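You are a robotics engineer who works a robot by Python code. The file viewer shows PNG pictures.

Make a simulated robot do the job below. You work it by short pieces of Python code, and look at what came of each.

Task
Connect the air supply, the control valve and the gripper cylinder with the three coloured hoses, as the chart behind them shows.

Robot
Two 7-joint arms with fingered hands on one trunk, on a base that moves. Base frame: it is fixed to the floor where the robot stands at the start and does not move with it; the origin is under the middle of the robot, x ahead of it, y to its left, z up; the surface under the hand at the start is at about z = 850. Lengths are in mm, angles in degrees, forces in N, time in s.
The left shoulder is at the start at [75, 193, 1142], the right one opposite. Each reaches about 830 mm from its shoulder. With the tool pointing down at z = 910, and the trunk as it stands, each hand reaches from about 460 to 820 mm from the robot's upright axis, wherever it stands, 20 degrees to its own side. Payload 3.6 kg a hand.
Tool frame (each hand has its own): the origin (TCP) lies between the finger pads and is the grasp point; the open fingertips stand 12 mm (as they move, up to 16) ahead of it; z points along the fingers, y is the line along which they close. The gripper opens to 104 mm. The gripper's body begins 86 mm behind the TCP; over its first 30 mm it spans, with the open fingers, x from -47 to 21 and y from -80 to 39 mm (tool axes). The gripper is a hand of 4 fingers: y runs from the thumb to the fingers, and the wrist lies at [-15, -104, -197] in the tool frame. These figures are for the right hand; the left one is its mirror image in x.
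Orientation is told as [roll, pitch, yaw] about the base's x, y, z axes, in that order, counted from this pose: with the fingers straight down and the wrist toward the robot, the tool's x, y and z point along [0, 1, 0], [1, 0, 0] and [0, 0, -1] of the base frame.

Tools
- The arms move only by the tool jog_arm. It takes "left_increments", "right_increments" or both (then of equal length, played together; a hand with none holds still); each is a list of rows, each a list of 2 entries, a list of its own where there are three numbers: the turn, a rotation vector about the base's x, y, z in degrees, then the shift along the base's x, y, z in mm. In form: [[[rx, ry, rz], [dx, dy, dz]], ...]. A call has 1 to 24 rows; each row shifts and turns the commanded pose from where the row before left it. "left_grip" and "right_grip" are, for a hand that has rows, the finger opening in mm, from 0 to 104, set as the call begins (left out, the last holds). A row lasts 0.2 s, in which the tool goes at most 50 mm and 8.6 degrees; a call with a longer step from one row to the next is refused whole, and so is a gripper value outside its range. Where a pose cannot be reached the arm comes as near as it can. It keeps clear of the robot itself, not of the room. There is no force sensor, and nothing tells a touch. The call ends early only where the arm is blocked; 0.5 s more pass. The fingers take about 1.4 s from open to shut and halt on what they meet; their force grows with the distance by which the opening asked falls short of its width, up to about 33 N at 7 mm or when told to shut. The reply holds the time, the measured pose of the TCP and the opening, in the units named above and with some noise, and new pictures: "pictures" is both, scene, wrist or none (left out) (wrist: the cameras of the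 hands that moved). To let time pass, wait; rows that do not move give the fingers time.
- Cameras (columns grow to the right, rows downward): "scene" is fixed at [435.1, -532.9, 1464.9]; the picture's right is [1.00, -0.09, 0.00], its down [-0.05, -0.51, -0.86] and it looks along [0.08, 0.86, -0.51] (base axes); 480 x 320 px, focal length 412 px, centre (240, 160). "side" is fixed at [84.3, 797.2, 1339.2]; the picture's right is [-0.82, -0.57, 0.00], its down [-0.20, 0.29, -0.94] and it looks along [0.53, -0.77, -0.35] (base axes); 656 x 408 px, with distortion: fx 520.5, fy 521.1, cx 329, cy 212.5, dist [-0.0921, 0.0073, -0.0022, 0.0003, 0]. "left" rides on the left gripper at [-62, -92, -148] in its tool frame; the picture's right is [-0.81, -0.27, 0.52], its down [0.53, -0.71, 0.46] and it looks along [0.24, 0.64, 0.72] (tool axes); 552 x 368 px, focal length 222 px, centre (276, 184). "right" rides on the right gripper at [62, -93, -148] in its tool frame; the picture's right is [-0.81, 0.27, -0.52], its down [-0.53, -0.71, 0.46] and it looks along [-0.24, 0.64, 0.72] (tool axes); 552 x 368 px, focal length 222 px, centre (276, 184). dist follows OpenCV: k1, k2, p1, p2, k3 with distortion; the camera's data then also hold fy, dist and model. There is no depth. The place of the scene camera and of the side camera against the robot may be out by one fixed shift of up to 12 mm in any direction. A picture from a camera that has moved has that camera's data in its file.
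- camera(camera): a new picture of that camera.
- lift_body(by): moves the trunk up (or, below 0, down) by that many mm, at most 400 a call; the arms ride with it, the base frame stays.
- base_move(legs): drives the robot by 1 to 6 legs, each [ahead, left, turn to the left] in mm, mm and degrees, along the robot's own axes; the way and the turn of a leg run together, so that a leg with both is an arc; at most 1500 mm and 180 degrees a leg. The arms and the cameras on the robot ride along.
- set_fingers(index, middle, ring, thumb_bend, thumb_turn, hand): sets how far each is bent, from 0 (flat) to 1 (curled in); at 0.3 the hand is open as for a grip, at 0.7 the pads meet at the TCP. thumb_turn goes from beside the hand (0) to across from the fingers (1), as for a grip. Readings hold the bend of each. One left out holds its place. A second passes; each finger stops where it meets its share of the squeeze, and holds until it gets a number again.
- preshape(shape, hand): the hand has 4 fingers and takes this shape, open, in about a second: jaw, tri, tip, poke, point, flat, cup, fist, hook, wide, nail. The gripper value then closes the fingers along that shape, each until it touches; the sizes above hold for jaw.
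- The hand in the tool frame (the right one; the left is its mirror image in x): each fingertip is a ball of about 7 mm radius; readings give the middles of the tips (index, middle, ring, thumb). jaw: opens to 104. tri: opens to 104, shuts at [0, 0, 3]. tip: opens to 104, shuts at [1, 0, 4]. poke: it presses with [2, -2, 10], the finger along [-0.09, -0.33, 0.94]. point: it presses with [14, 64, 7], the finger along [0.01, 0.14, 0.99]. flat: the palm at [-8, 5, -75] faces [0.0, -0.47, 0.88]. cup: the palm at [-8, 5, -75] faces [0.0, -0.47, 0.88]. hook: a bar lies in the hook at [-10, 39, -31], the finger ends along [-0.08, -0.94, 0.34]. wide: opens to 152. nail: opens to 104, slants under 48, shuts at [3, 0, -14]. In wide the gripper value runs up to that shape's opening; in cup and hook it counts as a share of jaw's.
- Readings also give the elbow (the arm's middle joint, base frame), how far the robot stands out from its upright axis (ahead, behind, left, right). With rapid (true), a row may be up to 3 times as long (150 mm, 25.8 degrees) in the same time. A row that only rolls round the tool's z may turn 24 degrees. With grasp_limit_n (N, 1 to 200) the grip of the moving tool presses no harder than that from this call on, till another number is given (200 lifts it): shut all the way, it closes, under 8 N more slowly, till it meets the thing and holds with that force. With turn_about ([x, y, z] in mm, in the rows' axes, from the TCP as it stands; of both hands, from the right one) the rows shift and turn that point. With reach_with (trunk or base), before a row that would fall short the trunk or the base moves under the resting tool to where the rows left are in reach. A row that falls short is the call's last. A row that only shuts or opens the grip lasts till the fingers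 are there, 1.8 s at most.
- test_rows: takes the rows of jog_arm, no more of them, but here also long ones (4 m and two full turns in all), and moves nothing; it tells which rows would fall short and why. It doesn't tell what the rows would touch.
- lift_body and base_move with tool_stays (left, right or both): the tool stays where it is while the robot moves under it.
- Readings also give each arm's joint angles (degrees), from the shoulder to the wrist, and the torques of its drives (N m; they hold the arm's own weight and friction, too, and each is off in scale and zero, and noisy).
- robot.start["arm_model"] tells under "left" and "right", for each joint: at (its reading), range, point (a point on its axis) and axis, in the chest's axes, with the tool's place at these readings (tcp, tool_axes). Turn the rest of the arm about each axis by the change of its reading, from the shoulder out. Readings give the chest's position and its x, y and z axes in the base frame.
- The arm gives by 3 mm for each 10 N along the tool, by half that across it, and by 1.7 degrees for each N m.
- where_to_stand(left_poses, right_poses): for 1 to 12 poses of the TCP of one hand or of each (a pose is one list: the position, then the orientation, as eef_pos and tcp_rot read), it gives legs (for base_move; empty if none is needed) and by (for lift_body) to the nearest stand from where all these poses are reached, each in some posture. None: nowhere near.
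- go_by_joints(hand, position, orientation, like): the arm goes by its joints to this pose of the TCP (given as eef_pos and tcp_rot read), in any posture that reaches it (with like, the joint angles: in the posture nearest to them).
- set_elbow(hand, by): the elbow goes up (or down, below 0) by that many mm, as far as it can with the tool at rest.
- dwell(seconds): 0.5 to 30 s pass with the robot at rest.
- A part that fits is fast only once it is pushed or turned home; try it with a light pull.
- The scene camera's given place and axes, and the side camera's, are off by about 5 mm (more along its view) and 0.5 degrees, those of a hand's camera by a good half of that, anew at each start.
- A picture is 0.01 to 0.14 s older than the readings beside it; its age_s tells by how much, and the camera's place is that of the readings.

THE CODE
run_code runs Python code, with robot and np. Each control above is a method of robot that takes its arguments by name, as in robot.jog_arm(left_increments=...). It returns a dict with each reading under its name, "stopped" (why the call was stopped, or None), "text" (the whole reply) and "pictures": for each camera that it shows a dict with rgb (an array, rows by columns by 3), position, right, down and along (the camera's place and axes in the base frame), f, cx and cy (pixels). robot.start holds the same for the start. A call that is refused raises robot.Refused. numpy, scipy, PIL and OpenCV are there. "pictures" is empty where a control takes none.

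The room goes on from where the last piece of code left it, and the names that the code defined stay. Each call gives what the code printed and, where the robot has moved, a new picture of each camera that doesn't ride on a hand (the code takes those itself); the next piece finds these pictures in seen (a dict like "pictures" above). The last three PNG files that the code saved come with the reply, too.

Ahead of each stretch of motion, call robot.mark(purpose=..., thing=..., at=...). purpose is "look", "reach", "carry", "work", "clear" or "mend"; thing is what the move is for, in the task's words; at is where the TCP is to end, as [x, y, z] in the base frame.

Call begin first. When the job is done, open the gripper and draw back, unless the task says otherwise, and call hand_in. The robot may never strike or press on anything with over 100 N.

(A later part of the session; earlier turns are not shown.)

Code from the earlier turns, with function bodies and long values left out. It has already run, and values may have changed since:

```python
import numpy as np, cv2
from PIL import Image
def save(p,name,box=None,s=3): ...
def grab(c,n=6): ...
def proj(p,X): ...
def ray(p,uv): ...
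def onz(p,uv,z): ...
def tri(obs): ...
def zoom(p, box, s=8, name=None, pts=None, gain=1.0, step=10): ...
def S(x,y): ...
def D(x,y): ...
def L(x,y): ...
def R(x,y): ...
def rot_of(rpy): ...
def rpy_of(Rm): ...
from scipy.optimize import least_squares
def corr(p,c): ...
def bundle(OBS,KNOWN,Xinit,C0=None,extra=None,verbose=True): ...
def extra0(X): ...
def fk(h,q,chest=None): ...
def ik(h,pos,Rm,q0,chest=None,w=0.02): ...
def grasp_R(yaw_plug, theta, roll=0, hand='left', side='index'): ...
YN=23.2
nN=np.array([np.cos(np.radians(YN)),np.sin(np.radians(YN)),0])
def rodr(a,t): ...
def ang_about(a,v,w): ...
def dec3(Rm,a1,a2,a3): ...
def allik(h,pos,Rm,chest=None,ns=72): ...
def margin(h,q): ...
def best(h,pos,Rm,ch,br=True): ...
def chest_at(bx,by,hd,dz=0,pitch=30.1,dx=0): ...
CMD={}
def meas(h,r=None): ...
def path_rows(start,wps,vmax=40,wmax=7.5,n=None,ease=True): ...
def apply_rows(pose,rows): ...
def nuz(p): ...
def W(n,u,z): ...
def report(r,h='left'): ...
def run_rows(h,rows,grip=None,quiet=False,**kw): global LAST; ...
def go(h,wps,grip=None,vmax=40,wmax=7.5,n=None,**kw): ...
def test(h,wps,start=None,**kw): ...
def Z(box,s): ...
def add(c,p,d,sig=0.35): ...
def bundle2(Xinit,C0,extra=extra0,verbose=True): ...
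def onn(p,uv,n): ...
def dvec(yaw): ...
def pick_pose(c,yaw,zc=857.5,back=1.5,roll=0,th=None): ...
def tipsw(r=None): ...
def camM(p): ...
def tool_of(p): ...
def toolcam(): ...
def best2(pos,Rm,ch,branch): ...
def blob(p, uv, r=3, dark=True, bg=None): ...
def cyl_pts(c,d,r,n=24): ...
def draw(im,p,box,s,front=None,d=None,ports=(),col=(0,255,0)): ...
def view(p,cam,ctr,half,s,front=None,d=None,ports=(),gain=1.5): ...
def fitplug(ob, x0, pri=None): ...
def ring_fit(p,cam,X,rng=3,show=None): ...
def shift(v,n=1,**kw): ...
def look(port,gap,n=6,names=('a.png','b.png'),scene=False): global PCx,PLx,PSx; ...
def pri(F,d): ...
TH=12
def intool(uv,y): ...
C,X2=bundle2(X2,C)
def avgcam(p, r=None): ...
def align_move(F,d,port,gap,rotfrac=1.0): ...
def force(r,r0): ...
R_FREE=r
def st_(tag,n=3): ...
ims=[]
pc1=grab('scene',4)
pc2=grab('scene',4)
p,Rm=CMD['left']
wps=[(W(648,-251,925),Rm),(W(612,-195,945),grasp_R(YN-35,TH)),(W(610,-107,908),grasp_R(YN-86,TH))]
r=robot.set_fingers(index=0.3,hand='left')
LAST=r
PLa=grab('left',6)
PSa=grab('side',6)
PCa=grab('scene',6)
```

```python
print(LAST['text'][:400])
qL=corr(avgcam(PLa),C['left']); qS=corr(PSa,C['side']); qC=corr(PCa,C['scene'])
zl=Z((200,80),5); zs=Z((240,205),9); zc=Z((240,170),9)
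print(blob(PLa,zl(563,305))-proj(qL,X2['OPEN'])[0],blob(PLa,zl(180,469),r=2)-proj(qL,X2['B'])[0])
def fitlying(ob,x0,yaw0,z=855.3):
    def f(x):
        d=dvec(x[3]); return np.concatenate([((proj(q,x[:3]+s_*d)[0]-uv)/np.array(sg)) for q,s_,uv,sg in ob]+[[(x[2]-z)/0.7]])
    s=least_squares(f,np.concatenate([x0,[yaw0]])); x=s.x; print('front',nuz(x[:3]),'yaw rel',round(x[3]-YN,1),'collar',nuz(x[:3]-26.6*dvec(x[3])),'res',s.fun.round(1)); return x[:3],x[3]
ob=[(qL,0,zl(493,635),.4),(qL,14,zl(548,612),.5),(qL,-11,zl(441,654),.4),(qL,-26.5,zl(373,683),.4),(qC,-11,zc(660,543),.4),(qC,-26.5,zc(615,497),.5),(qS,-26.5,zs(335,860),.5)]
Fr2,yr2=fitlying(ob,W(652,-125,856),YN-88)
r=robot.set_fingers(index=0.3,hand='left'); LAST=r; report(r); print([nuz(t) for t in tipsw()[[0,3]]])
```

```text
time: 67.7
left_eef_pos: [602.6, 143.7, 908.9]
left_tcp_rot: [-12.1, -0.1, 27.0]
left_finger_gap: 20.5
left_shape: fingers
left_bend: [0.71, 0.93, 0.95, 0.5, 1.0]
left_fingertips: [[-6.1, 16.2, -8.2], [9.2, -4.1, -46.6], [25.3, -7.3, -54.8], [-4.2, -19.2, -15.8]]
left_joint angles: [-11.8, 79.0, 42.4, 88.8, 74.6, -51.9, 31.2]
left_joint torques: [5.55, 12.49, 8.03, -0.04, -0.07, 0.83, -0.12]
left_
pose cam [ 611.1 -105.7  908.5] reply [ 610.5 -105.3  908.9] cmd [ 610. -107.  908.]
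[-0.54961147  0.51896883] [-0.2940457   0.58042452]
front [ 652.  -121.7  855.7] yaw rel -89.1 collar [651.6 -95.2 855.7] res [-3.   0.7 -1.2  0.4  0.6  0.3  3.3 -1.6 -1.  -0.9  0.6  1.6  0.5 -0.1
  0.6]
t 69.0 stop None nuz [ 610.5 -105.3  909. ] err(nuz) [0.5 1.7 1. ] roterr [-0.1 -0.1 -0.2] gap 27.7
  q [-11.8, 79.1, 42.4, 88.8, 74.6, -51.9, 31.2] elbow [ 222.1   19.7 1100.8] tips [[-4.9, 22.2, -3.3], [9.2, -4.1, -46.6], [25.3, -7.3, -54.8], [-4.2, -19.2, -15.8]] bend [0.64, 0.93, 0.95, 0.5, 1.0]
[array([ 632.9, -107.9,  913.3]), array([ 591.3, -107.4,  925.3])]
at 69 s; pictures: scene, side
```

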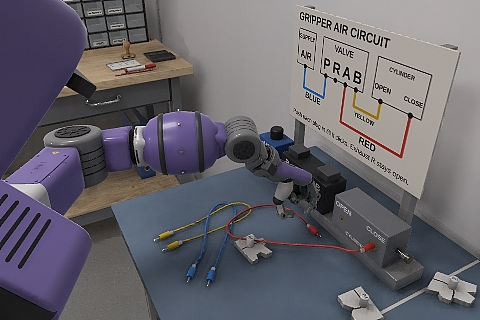

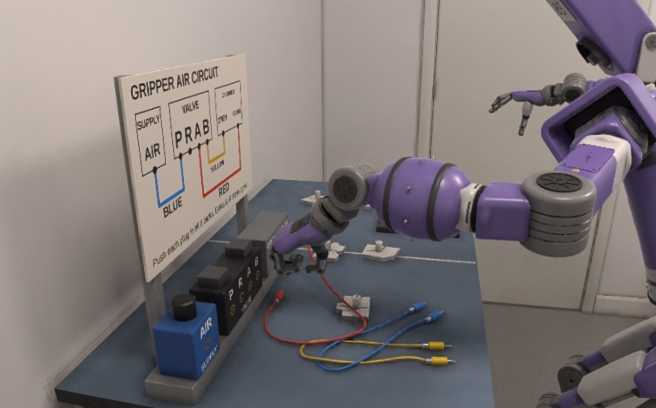

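```python
ob=[(qL,0,zl(493,635),.4),(qL,13.5,zl(548,612),.5),(qL,-12,zl(441,654),.4),(qL,-28.5,zl(373,683),.4),(qC,-12,zc(660,543),.4),(qC,-28.5,zc(615,497),.5),(qS,-28.5,zs(335,860),.5)]
Fr2,yr2=fitlying(ob,W(652,-125,856),YN-88)
r=robot.preshape(shape='point',hand='left'); LAST=r; report(r); print([nuz(t) for t in tipsw()])
PLa=grab('left',4); PSa=grab('side',4); PCa=grab('scene',4)
zoom(PLa,(200,100,400,280),6,'a.png',gain=1.4)
zoom(PSa,(240,225,350,325),9,'b.png',gain=1.4)
zoom(PCa,(260,170,360,260),10,'c.png',gain=1.4)
```

```text
front [ 652.  -122.7  855.6] yaw rel -89.2 collar [651.7 -96.1 855.6] res [-1.  -0.1 -0.5  0.2  0.5  0.3  1.2 -0.8 -1.  -0.8  0.1  1.1  0.1  0.6
  0.4]
t 70.6 stop None nuz [ 610.5 -105.1  909.2] err(nuz) [0.5 1.9 1.2] roterr [ 0.  -0.1 -0.2] gap 0.2
  q [-11.8, 79.1, 42.4, 88.8, 74.6, -52.0, 31.1] elbow [ 222.1   19.7 1100.8] tips [[-14.3, 65.6, -0.9], [9.9, -6.9, -55.2], [24.5, -9.9, -57.9], [-19.8, 32.6, -26.5]] bend [0.27, 0.98, 0.97, 1.0, 0.57]
[array([ 676.8, -114.5,  913.2]), array([602.1, -84.4, 961.1]), array([598.1, -69.8, 960.7]), array([ 643.9, -116.8,  939.3])]
at 71 s; pictures: scene, side, a.png, b.png, c.png
```

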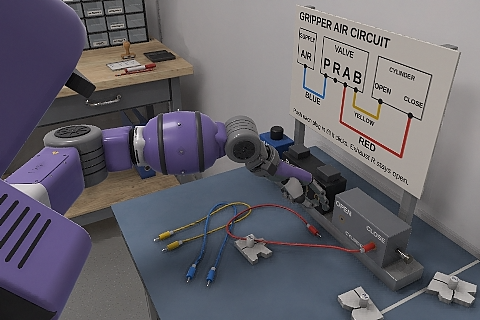

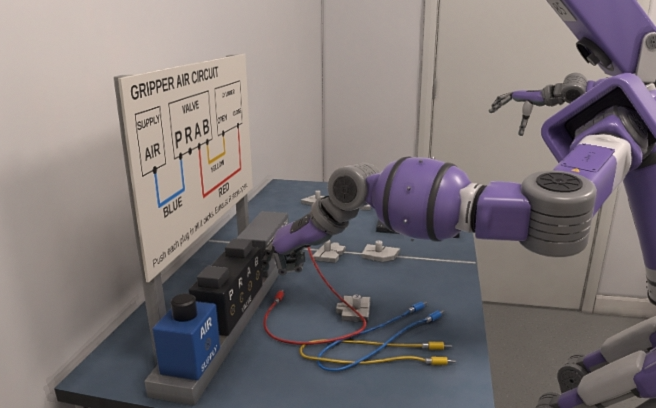

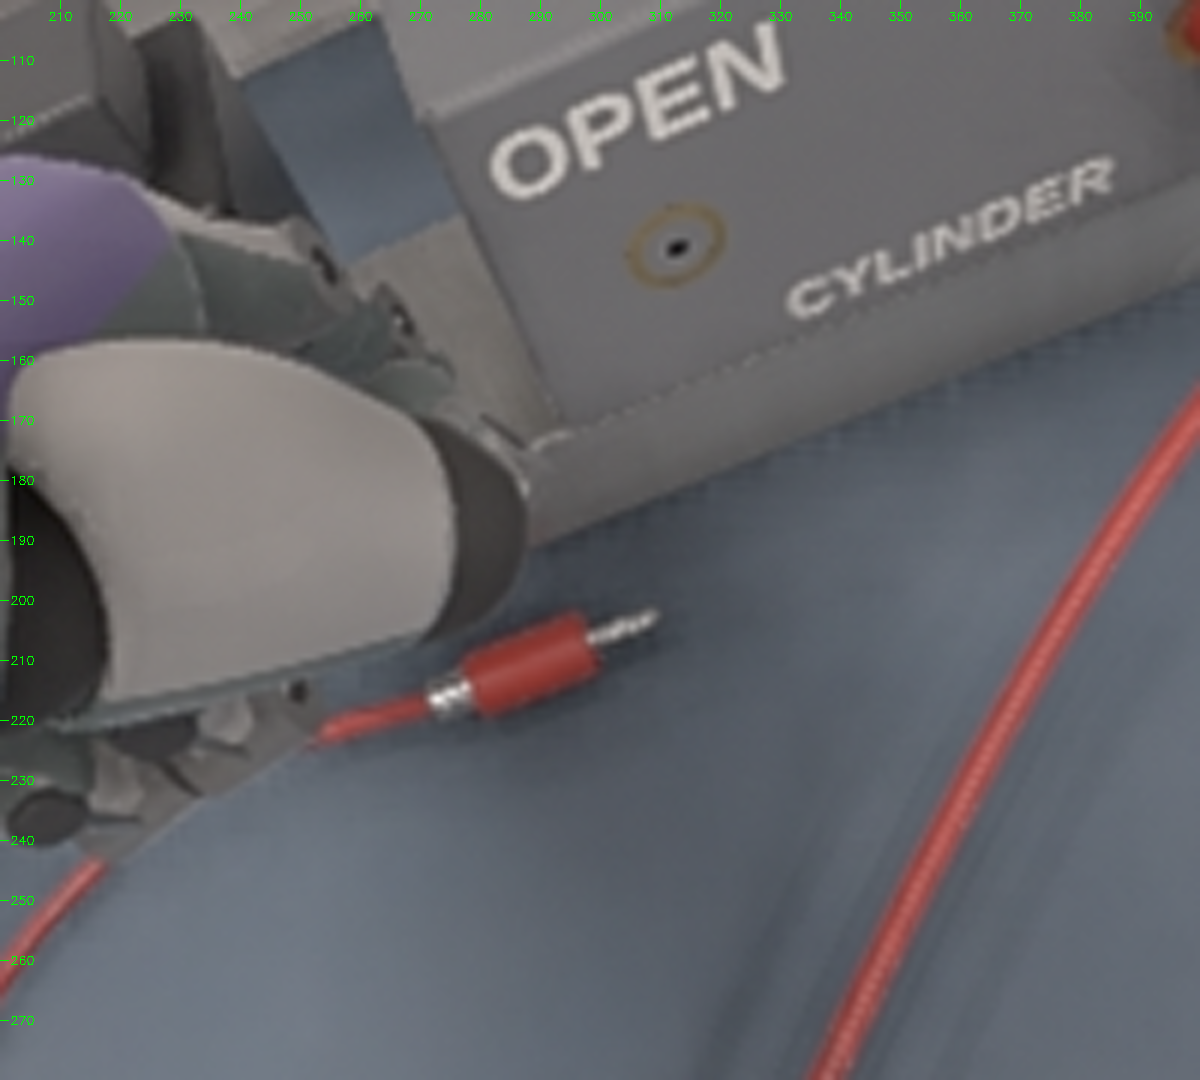

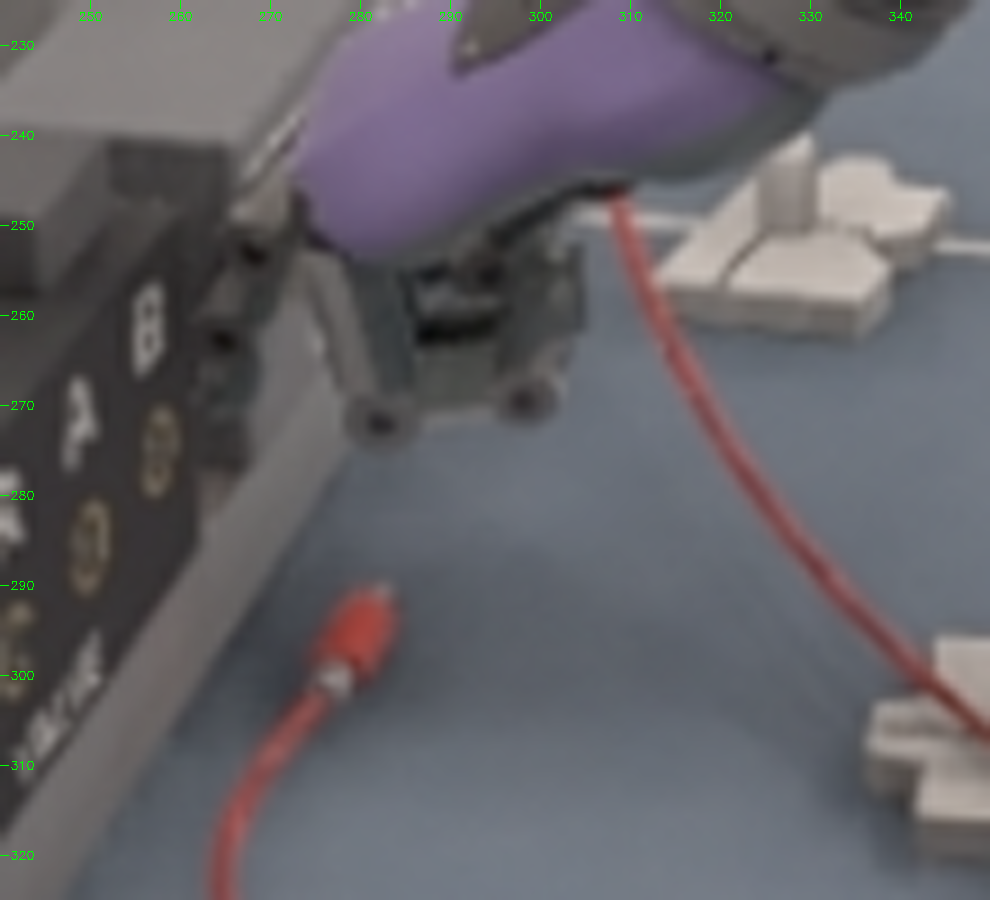

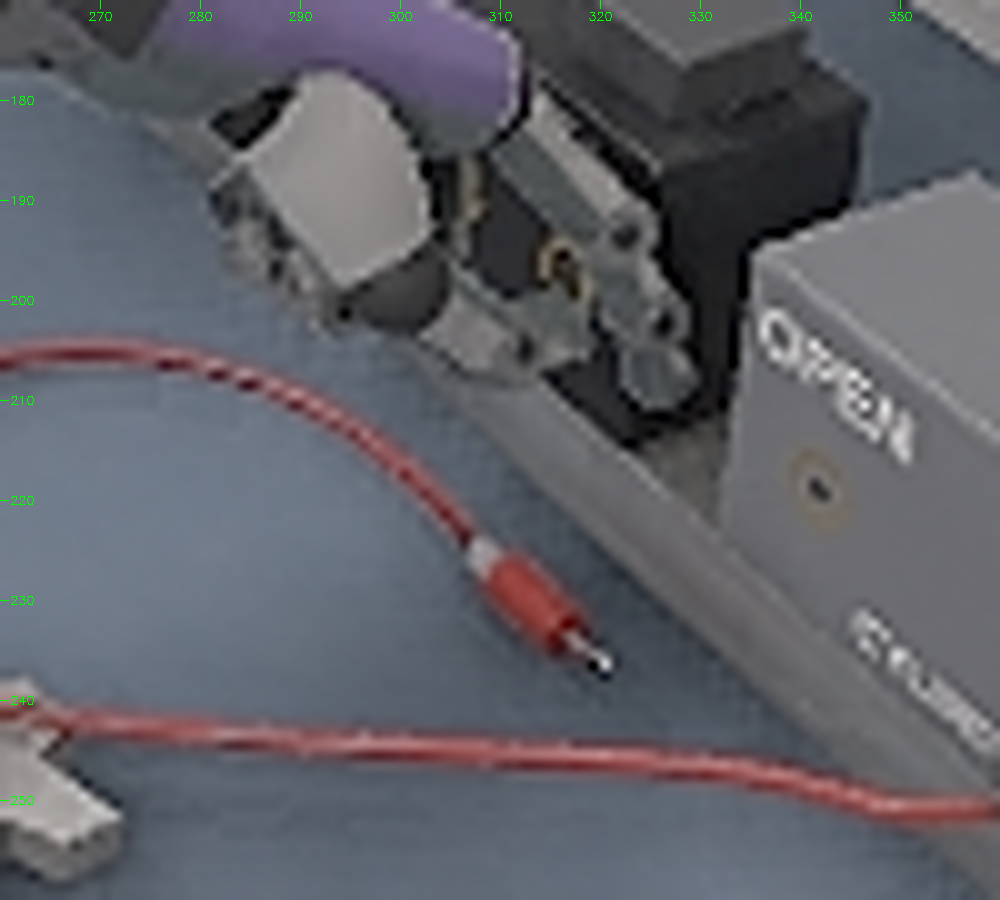

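```python
p,Rm=CMD['left']; tip=tipsw()[0]
def tcp_for(n,u,z): return p+W(n,u,z)-tip
robot.mark(purpose="work",thing="red hose, second plug: draw it away from the rail",at=tcp_for(627,-106,858.5).round().tolist())
rows=path_rows(CMD['left'],[(tcp_for(668.5,-107,895),Rm),(tcp_for(668.3,-106.5,858.7),Rm)],vmax=18)
r=run_rows('left',rows); print(nuz(tipsw()[0]))
ok=abs(meas('left')[0]-CMD['left'][0]).max()<3.2
if ok:
    r=shift([[-8,0,0],[-11,0,0],[-11,0,0],[-9,0,0],[-3,0,0],[2,0,3],[10,0,18],[12,0,24]])
PLa=grab('left',4); PSa=grab('side',4); PCa=grab('scene',4)
zoom(PLa,(200,100,400,300),6,'a.png',gain=1.4)
zoom(PSa,(240,245,380,355),9,'b.png',gain=1.4)
zoom(PCa,(230,180,350,270),10,'c.png',gain=1.4)
```

```text
t 71.9 stop None nuz [602.5 -98.4 854.1] err(nuz) [1.1 0.6 0.6] roterr [-0.1 -0.1 -0.2] gap 0.2
  q [-12.2, 77.7, 34.2, 87.3, 73.8, -43.0, 31.2] elbow [ 217.9   19.3 1091.7] tips [[-13.7, 61.6, 0.2], [9.7, -6.9, -56.8], [24.6, -10.1, -62.7], [-17.9, 31.2, -27.5]] bend [0.29, 1.0, 1.0, 0.99, 0.87]
[ 664.9 -107.8  856.9]
t 74.0 stop None nuz [582.8 -97.9 899.4] err(nuz) [-0.7  1.1  0.9] roterr [-0.1 -0.2 -0.1] gap 0.2
  q [-16.2, 72.7, 49.6, 94.9, 71.1, -54.7, 31.1] elbow [ 194.3   23.6 1078.4] tips [[-13.7, 61.6, 0.2], [9.7, -6.9, -56.8], [24.6, -10.1, -62.7], [-17.9, 31.2, -27.5]] bend [0.29, 1.0, 1.0, 0.99, 0.87]
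at 74 s; pictures: scene, side, a.png, b.png, c.png
```

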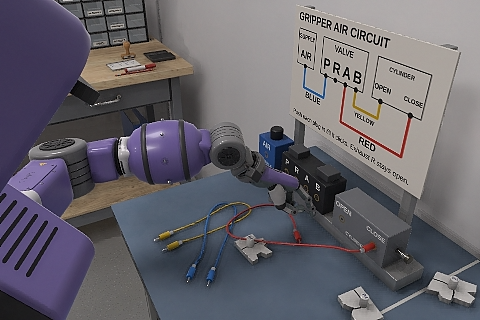

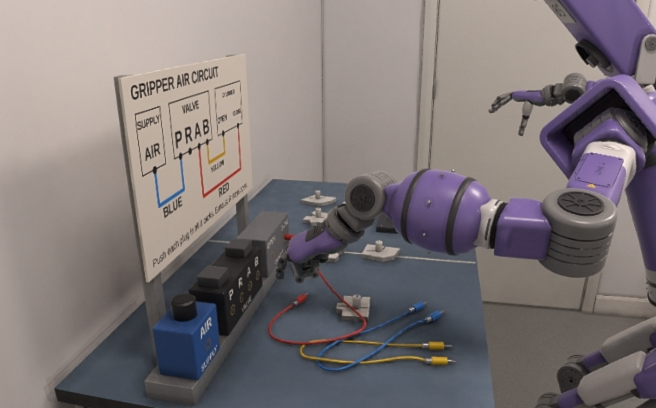

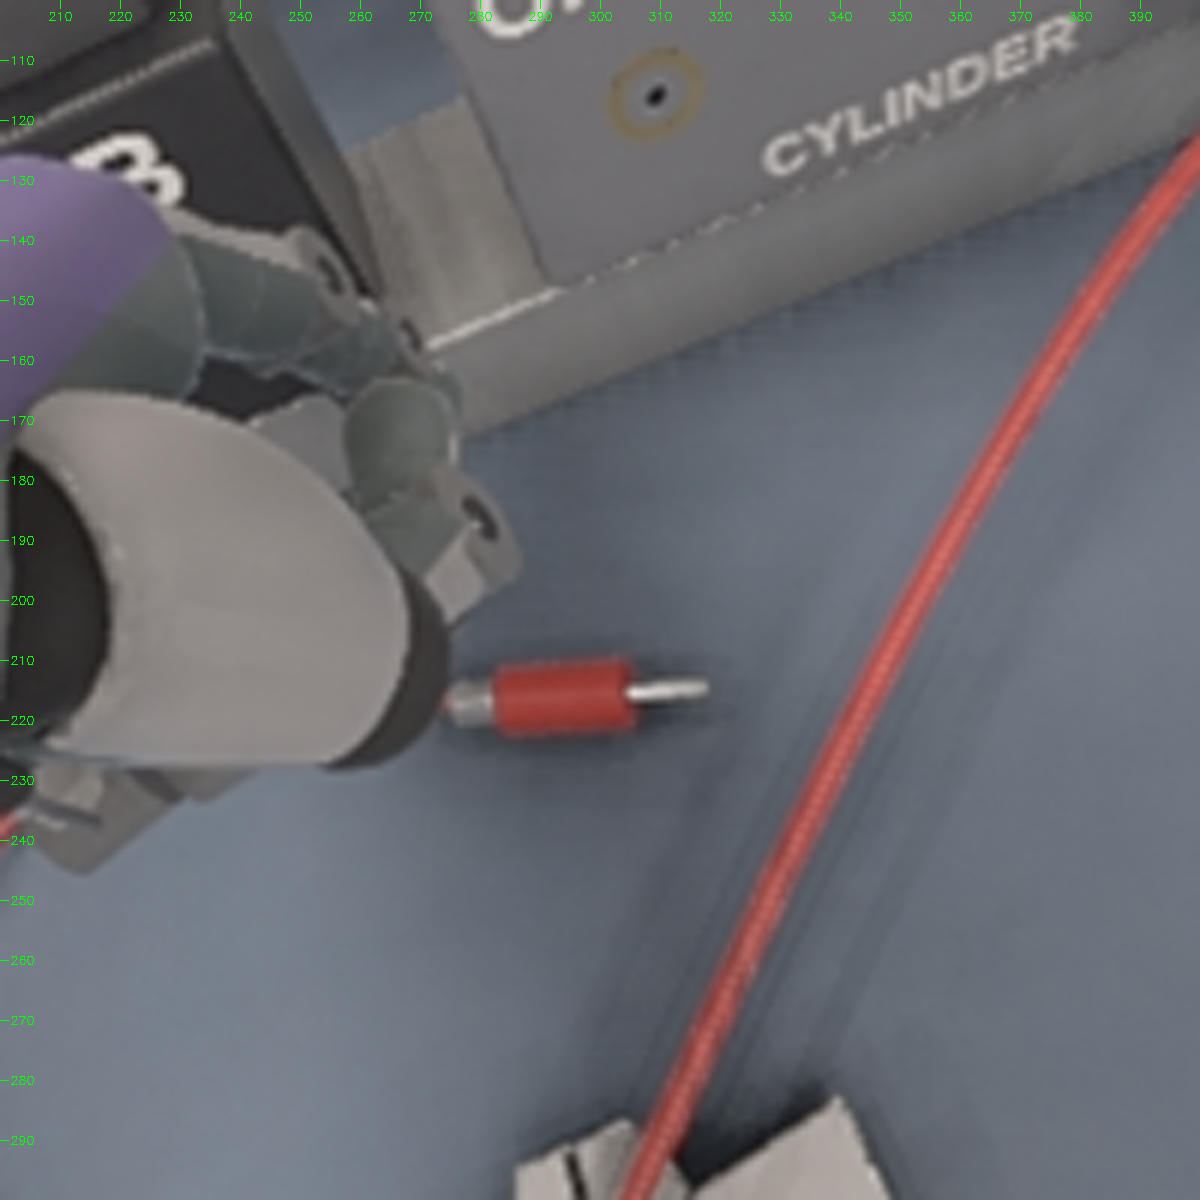

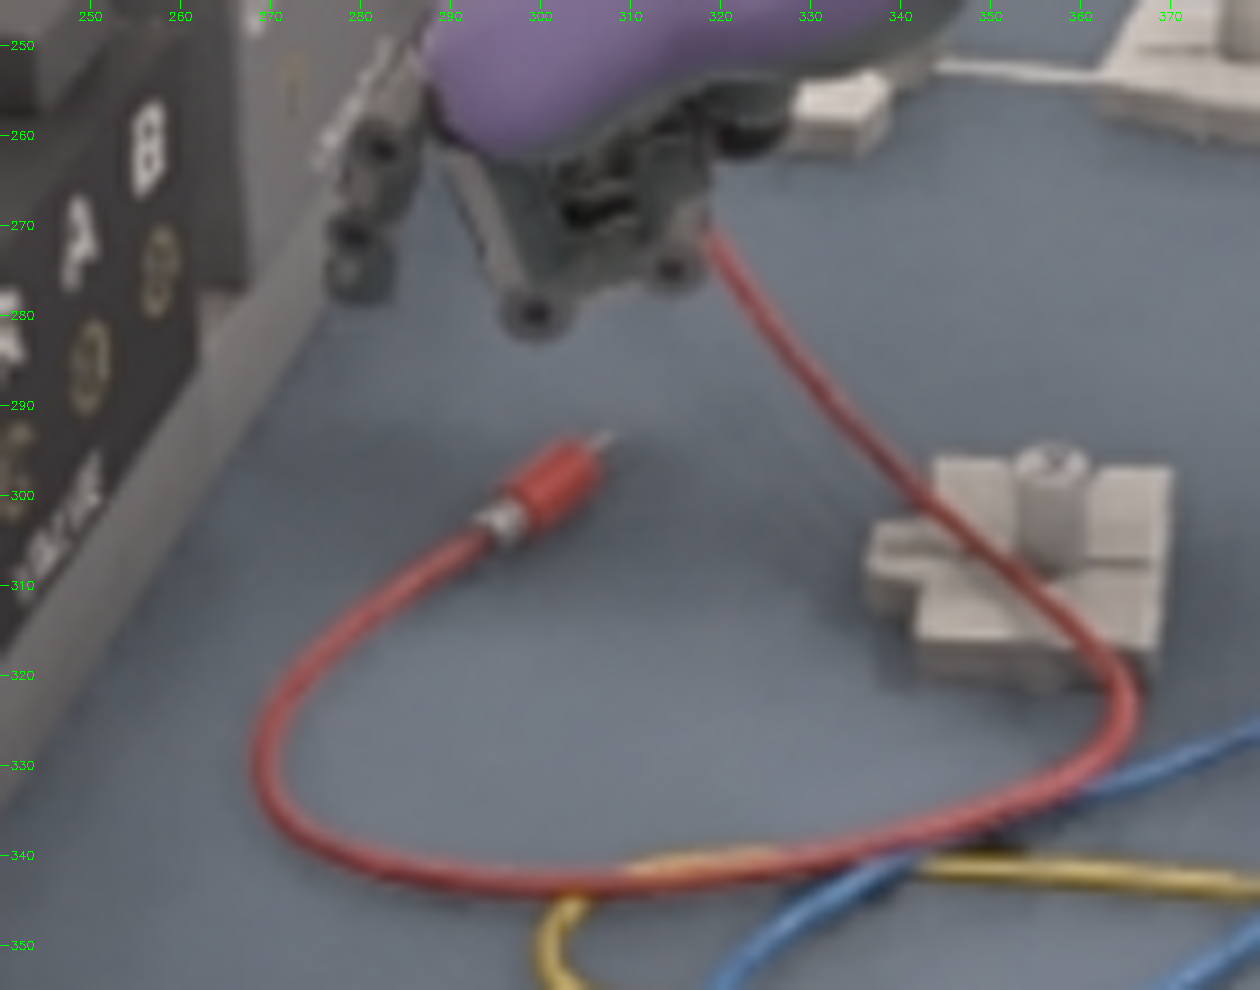

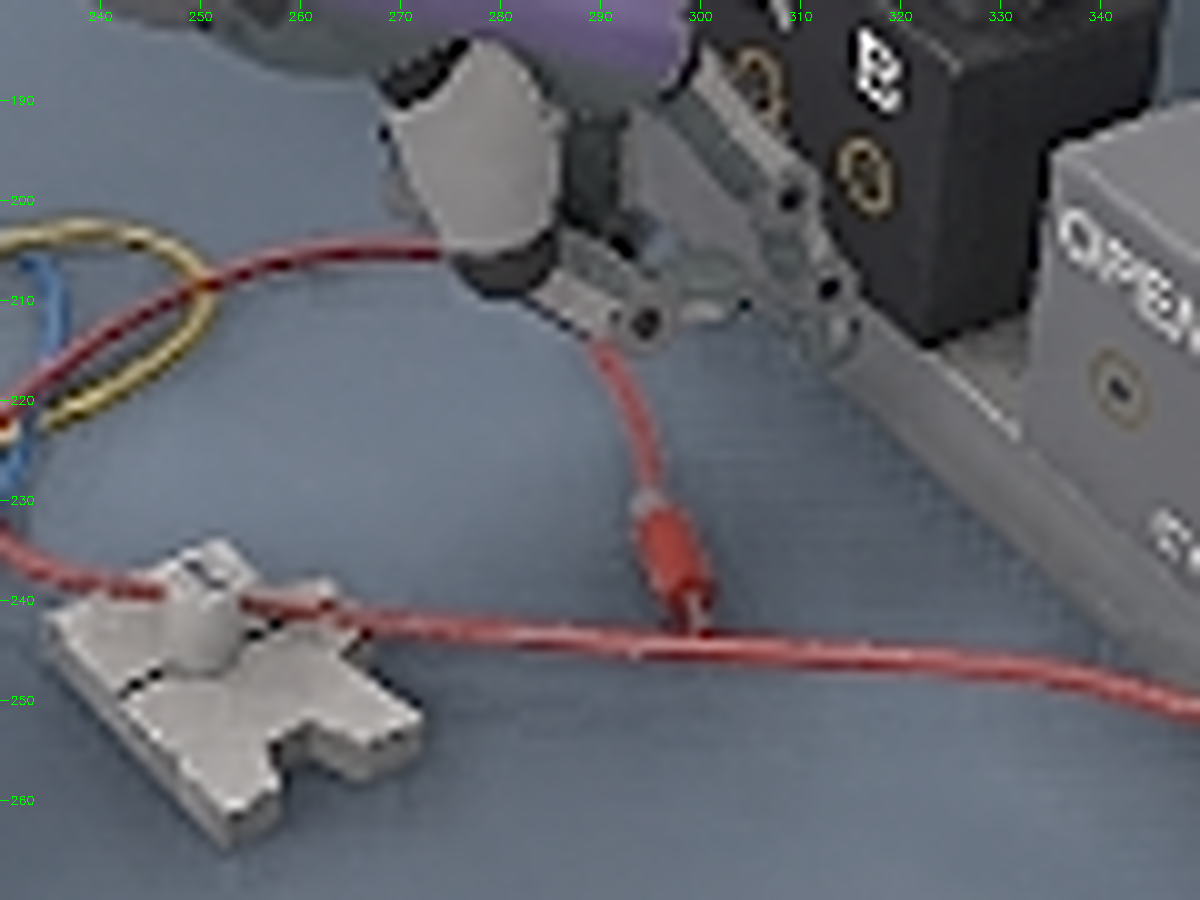

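```python
def fitlying(ob,x0,yaw0,z=855.3):
    def f(x):
        d=dvec(x[3]); return np.concatenate([((proj(q,x[:3]+s_*d)[0]-uv)/np.array(sg)) for q,s_,uv,sg in ob]+[[(x[2]-z)/0.7]])
    s=least_squares(f,np.concatenate([x0,[yaw0]])); x=s.x; print('front',nuz(x[:3]),'yaw rel',round(x[3]-YN,1),'collar',nuz(x[:3]-28.5*dvec(x[3])),'res',s.fun.round(1)); return x[:3],x[3]
qL=corr(avgcam(PLa),C['left']); qS=corr(PSa,C['side']); qC=corr(PCa,C['scene'])
zl=Z((200,100),6); zs=Z((240,245),9); zc=Z((230,180),10)
print(blob(PLa,zl(656,95))-proj(qL,X2['OPEN'])[0])
ob=[(qL,0,zl(630,694),.4),(qL,13.5,zl(711,687),.5),(qL,-12,zl(563,699),.4),(qL,-28.5,zl(472,705),.4),(qC,-12,zc(673,560),.5),(qS,-12,zs(550,482),.5),(qS,-28.5,zs(503,521),.5)]
Fp,yp=fitlying(ob,W(606,-120,856),YN-108)
r=robot.preshape(shape='nail',hand='left'); LAST=r
PIN=np.array([-3.0,-1.0,-14.6])
def collar_pose(F,yaw,zc,dyaw=0,s=28.3):
    Rg=grasp_R(yaw+dyaw,TH); c=F-s*dvec(yaw); return np.array([c[0],c[1],zc])-Rg@PIN,Rg
hov=collar_pose(Fp,yp,890,dyaw=3)
robot.mark(purpose="reach",thing="red hose, second plug",at=collar_pose(Fp,yp,856)[0].round().tolist())
test('left',[hov,collar_pose(Fp,yp,856,3)])
```

```text
pose cam [585.2 -99.8 899. ] reply [582.8 -97.9 899.4] cmd [583.5 -99.  898.5]
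[0.00967115 0.24956974]
front [ 606.5 -120.6  855.7] yaw rel -108.6 collar [615.6 -93.6 855.7] res [ 0.  -0.3 -1.   0.2  0.1 -0.3  1.1 -0.1 -0.5 -0.7  0.1  1.   0.6  0.3
  0.6]
5 rows: every row is in reach
left fingertips at the last pose, as now bent (base frame): [[661.0, 165.0, 840.0], [597.0, 176.0, 886.0], [591.0, 192.0, 891.0], [548.0, 149.0, 838.0]]
at 75 s; pictures: scene, side
```

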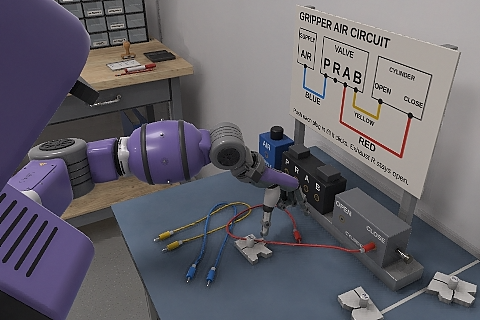

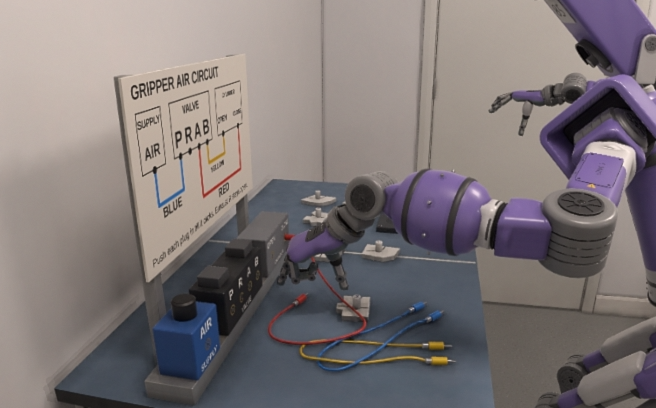

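```python
CMD['left']=(CMD['left'][0]+W(1.2,0.8,0.4),CMD['left'][1])
hov=collar_pose(Fp,yp,900,dyaw=3); low=collar_pose(Fp,yp,868,dyaw=3)
rows=path_rows(CMD['left'],[hov],n=5)+path_rows(hov,[low],n=3)
r=run_rows('left',rows,grip=20)
def plugview(p,F,d,name='a.png',box=(235,175,335,255),s=8):
    q=corr(p,C['left']); im=zoom(p,box,s,gain=1.6); im2=draw(im.copy(),q,np.array(box),s,F,d); Image.fromarray(np.hstack([im,im2])).save(name)
def draw(im,p,box,s,front=None,d=None,ports=(),col=(0,255,0)):
    def poly(X,c,hull=False):
        uv=((proj(p,X)-box[:2])*s*16).astype(np.int32)
        if hull: uv=cv2.convexHull(uv)
        cv2.polylines(im,[uv.reshape(-1,1,2)],True,c,1,cv2.LINE_AA,4)
    if front is not None:
        poly(np.vstack([cyl_pts(front,d,5.6),cyl_pts(front-24*d,d,5.6)]),col,True)
        poly(np.vstack([cyl_pts(front,d,1.9),cyl_pts(front+12*d,d,1.9),[front+13.5*d]]),col,True)
        poly(np.vstack([cyl_pts(front-24*d,d,3.7),cyl_pts(front-33*d,d,3.7)]),col,True)
    for X in ports:
        poly(cyl_pts(X,nN,8.6),(0,255,255)); poly(cyl_pts(X,nN,1.9),(0,255,255))
    return im
PLa=avgcam(grab('left',5)); plugview(PLa,Fp,dvec(yp))
```

```text
t 77.0 stop None nuz [616.2 -94.4 853.7] err(nuz) [-0.2 -0.2  0.6] roterr [-0.2 -0.2 -0.2] gap 21.7
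  q [-12.6, 88.8, 24.0, 71.2, 118.1, -37.7, -16.4] elbow [ 253.     3.7 1125.9] tips [[-3.3, 16.3, -14.1], [9.3, -3.5, -47.4], [24.6, -7.2, -55.9], [-2.4, -18.6, -15.7]] bend [0.73, 0.93, 0.96, 0.5, 1.0]
pose cam [615.3 -92.7 853.7] reply [616.2 -94.4 853.7] cmd [616.5 -94.2 853.1]
at 77 s; pictures: scene, side, a.png
```

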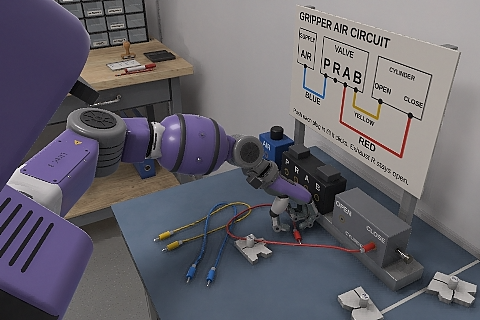

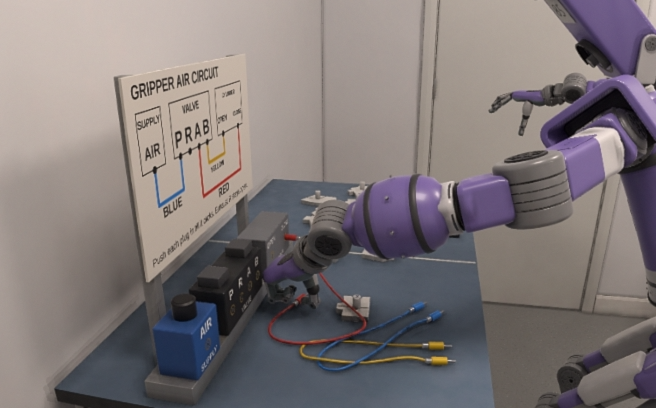

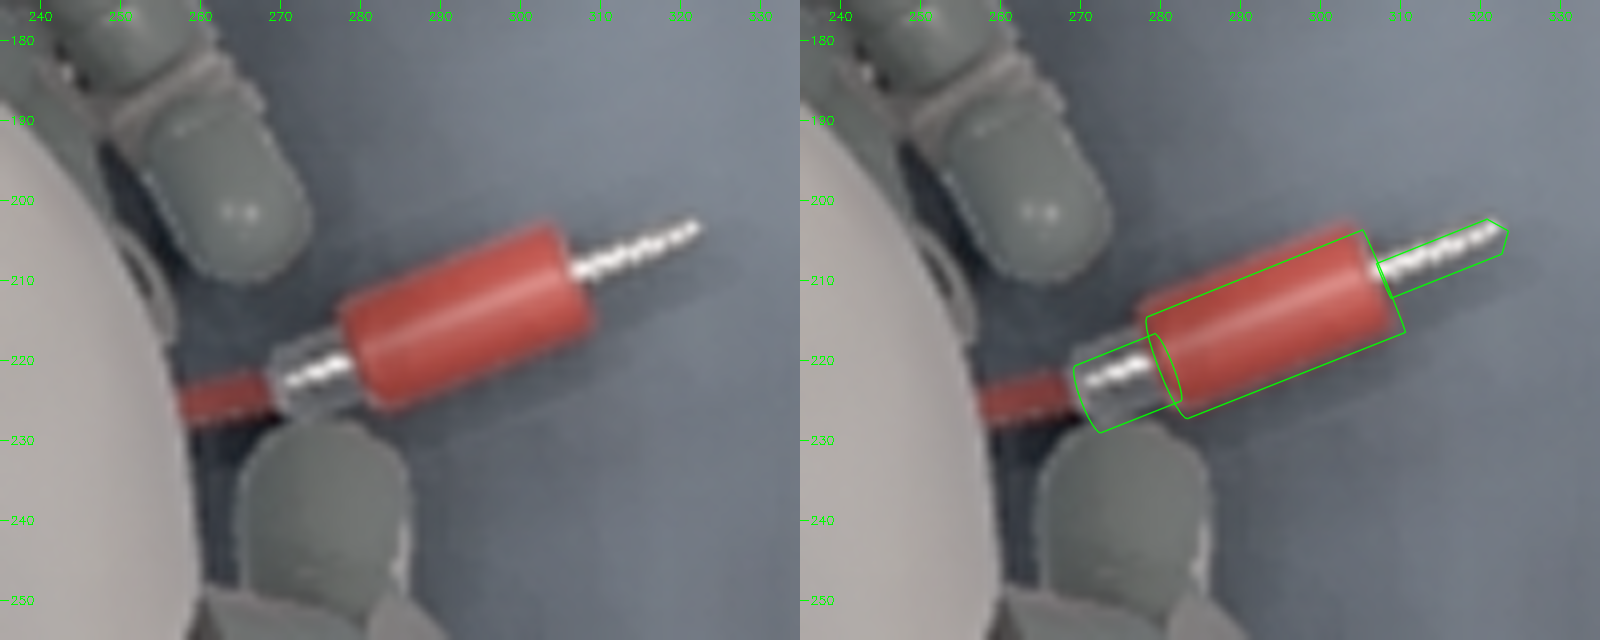

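```python
def down_and_grip(F,yaw,dyaw,trim=(0,0),zc=855.7):
    p,Rm=collar_pose(F,yaw,zc,dyaw); p=p+dvec(yaw)*trim[0]+dvec(yaw+90)*trim[1]
    t0=LAST['left_joint torques']; r0=LAST
    r=go('left',[(p,Rm)],n=3,quiet=True); print('down',[nuz(t) for t in tipsw()[[0,3]]],'err',nuz(meas('left')[0]-CMD['left'][0]),'F',force(r,r0))
    r=shift([[0,0,0]],grip=0,grasp_limit_n=6,quiet=True); print('shut',r['left_finger_gap'],r['left_fingertips'][0],r['left_fingertips'][3])
    a=grab('left',3)
    return a
a=down_and_grip(Fp,yp,3,(-0.3,0.8))
robot.mark(purpose="carry",thing="red hose, second plug to A",at=W(628,-37,900).round().tolist())
r=shift([[0,0,5],[0,0,8],[-2,0,8]],grip=0,grasp_limit_n=12)
b=grab('left',4)
Image.fromarray(np.hstack([zoom(p,(240,180,330,250),9,gain=1.6) for p in (a,b)])).save('a.png')
```

```text
down [array([632.9, -98.6, 856.6]), array([599.9, -88.5, 858.4])] err [-0.8  0.4  1.6] F [ 0.6  0.4 -3.4]
shut 10.7 [-3.1, 9.7, -14.3] [-2.8, -13.2, -14.7]
t 80.0 stop None nuz [614.  -93.  861.1] err(nuz) [-1.3  1.1 -0.7] roterr [-0.2 -0.2 -0.1] gap 3.0
  q [-10.1, 86.7, 25.9, 72.3, 112.6, -40.7, -13.5] elbow [ 248.3    5.  1122. ] tips [[-3.8, 7.1, -12.9], [8.7, -4.4, -54.0], [24.8, -7.2, -61.9], [-3.2, -12.1, -16.7]] bend [0.75, 0.98, 1.0, 0.5, 1.0]
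at 80 s; pictures: scene, side, a.png
```

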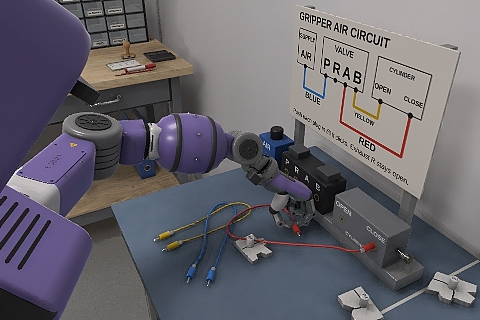

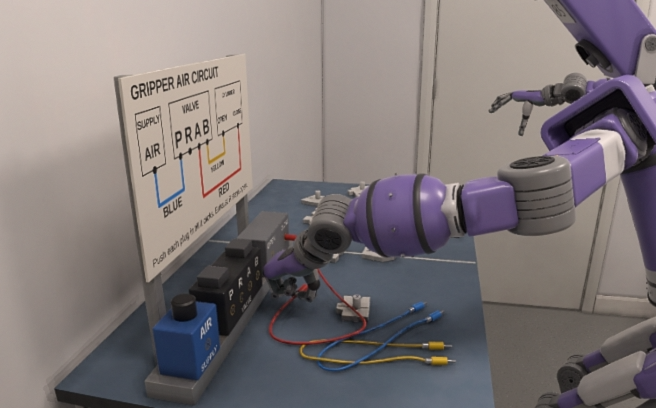

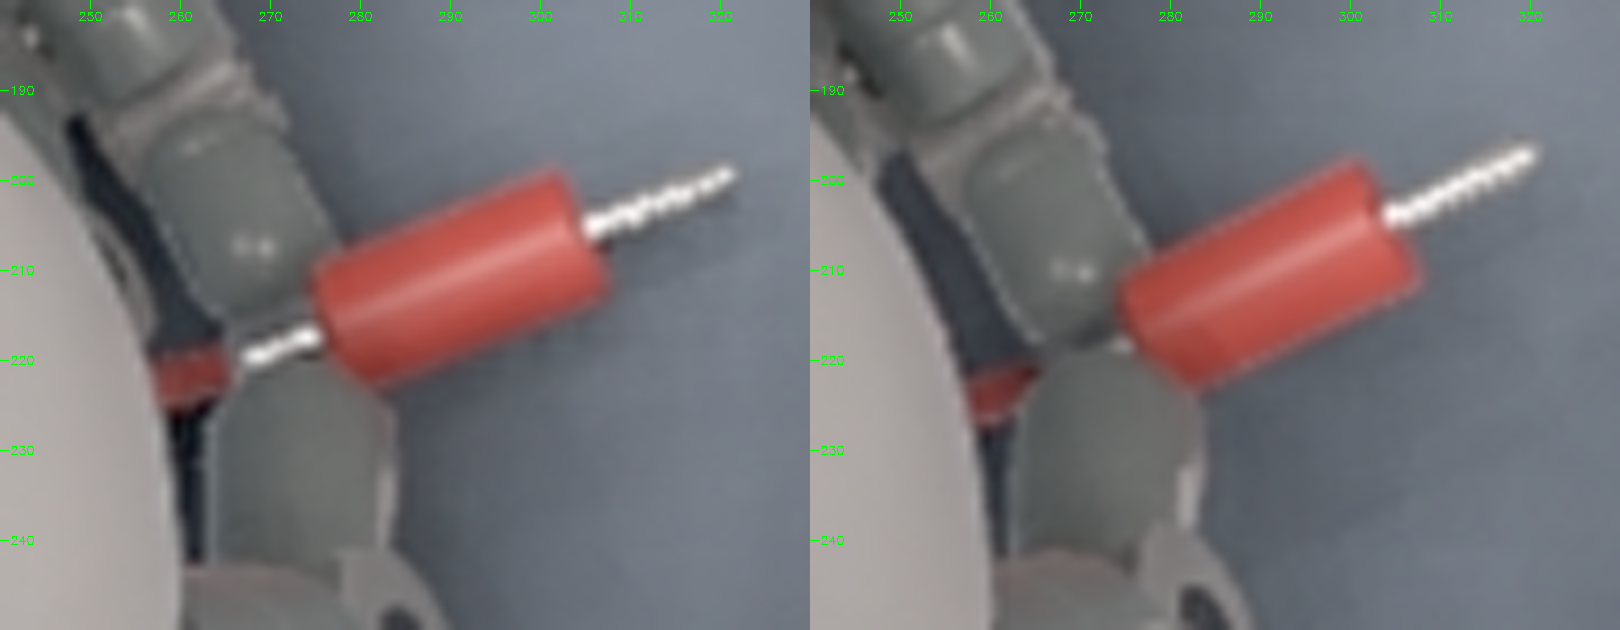

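```python
COL=np.array([-3.2,-2.3,-11.5])
def carry_pose(n,u,z,yawrel,th=None,roll=0):
    Rg=grasp_R(YN+yawrel,TH if th is None else th,roll); return W(n,u,z)-Rg@COL,Rg
def pre_pose(port,gap=12,**kw):
    n,u,z=nuz(X2[port]); return carry_pose(n-42-gap,u,z,0,**kw)
wps=[carry_pose(610,-72,905,-68),pre_pose('A')]
test('left',wps+[pre_pose('A',-16)])
r=go('left',wps,vmax=30)
def look2(port,gap=25.5,n=8):
    global PLx,PSx,PCx,qL,qS,qC,zl,zs,zc
    PLx=avgcam(grab('left',n)); PSx=grab('side',n); PCx=grab('scene',n); Fe=X2[port]-gap*nN
    qL,qS,qC=corr(PLx,C['left']),corr(PSx,C['side']),corr(PCx,C['scene']); zz=[]
    for p,cam,ctr,half,s,nm in [(PLx,'left',Fe-2*nN,(44,28),9,'a.png'),(PSx,'side',Fe-3*nN,(24,16),16,'b.png'),(PCx,'scene',Fe-3*nN,(24,16),16,'c.png')]:
        u,v=proj(corr(p,C[cam]),ctr)[0]; zz.append(Z((int(u-half[0]),int(v-half[1])),s))
        Image.fromarray(np.hstack(view(p,cam,ctr,half,s,Fe,nN,[X2[port]]))).save(nm)
    zl,zs,zc=zz
look2('A')
```

```text
16 rows: every row is in reach
left fingertips at the last pose, as now bent (base frame): [[612.0, 231.0, 916.0], [597.0, 213.0, 953.0], [582.0, 204.0, 957.0], [618.0, 214.0, 917.0]]
t 83.8 stop None nuz [625.2 -36.3 901.7] err(nuz) [-0.3 -0.5  0.1] roterr [ 0.4 -0.2 -0.3] gap 2.3
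  q [-25.4, 105.5, 34.5, 78.0, 65.0, -81.4, 129.7] elbow [ 308.3  -45.8 1178.8] tips [[-4.1, 6.6, -14.3], [8.7, -2.3, -58.3], [25.6, -3.6, -65.3], [-2.1, -11.6, -15.7]] bend [0.76, 1.0, 1.0, 0.5, 1.0]
pose cam [625.6 -35.2 901.1] reply [625.2 -36.3 901.7] cmd [625.6 -35.8 901.6]
at 84 s; pictures: scene, side, a.png, b.png, c.png
```

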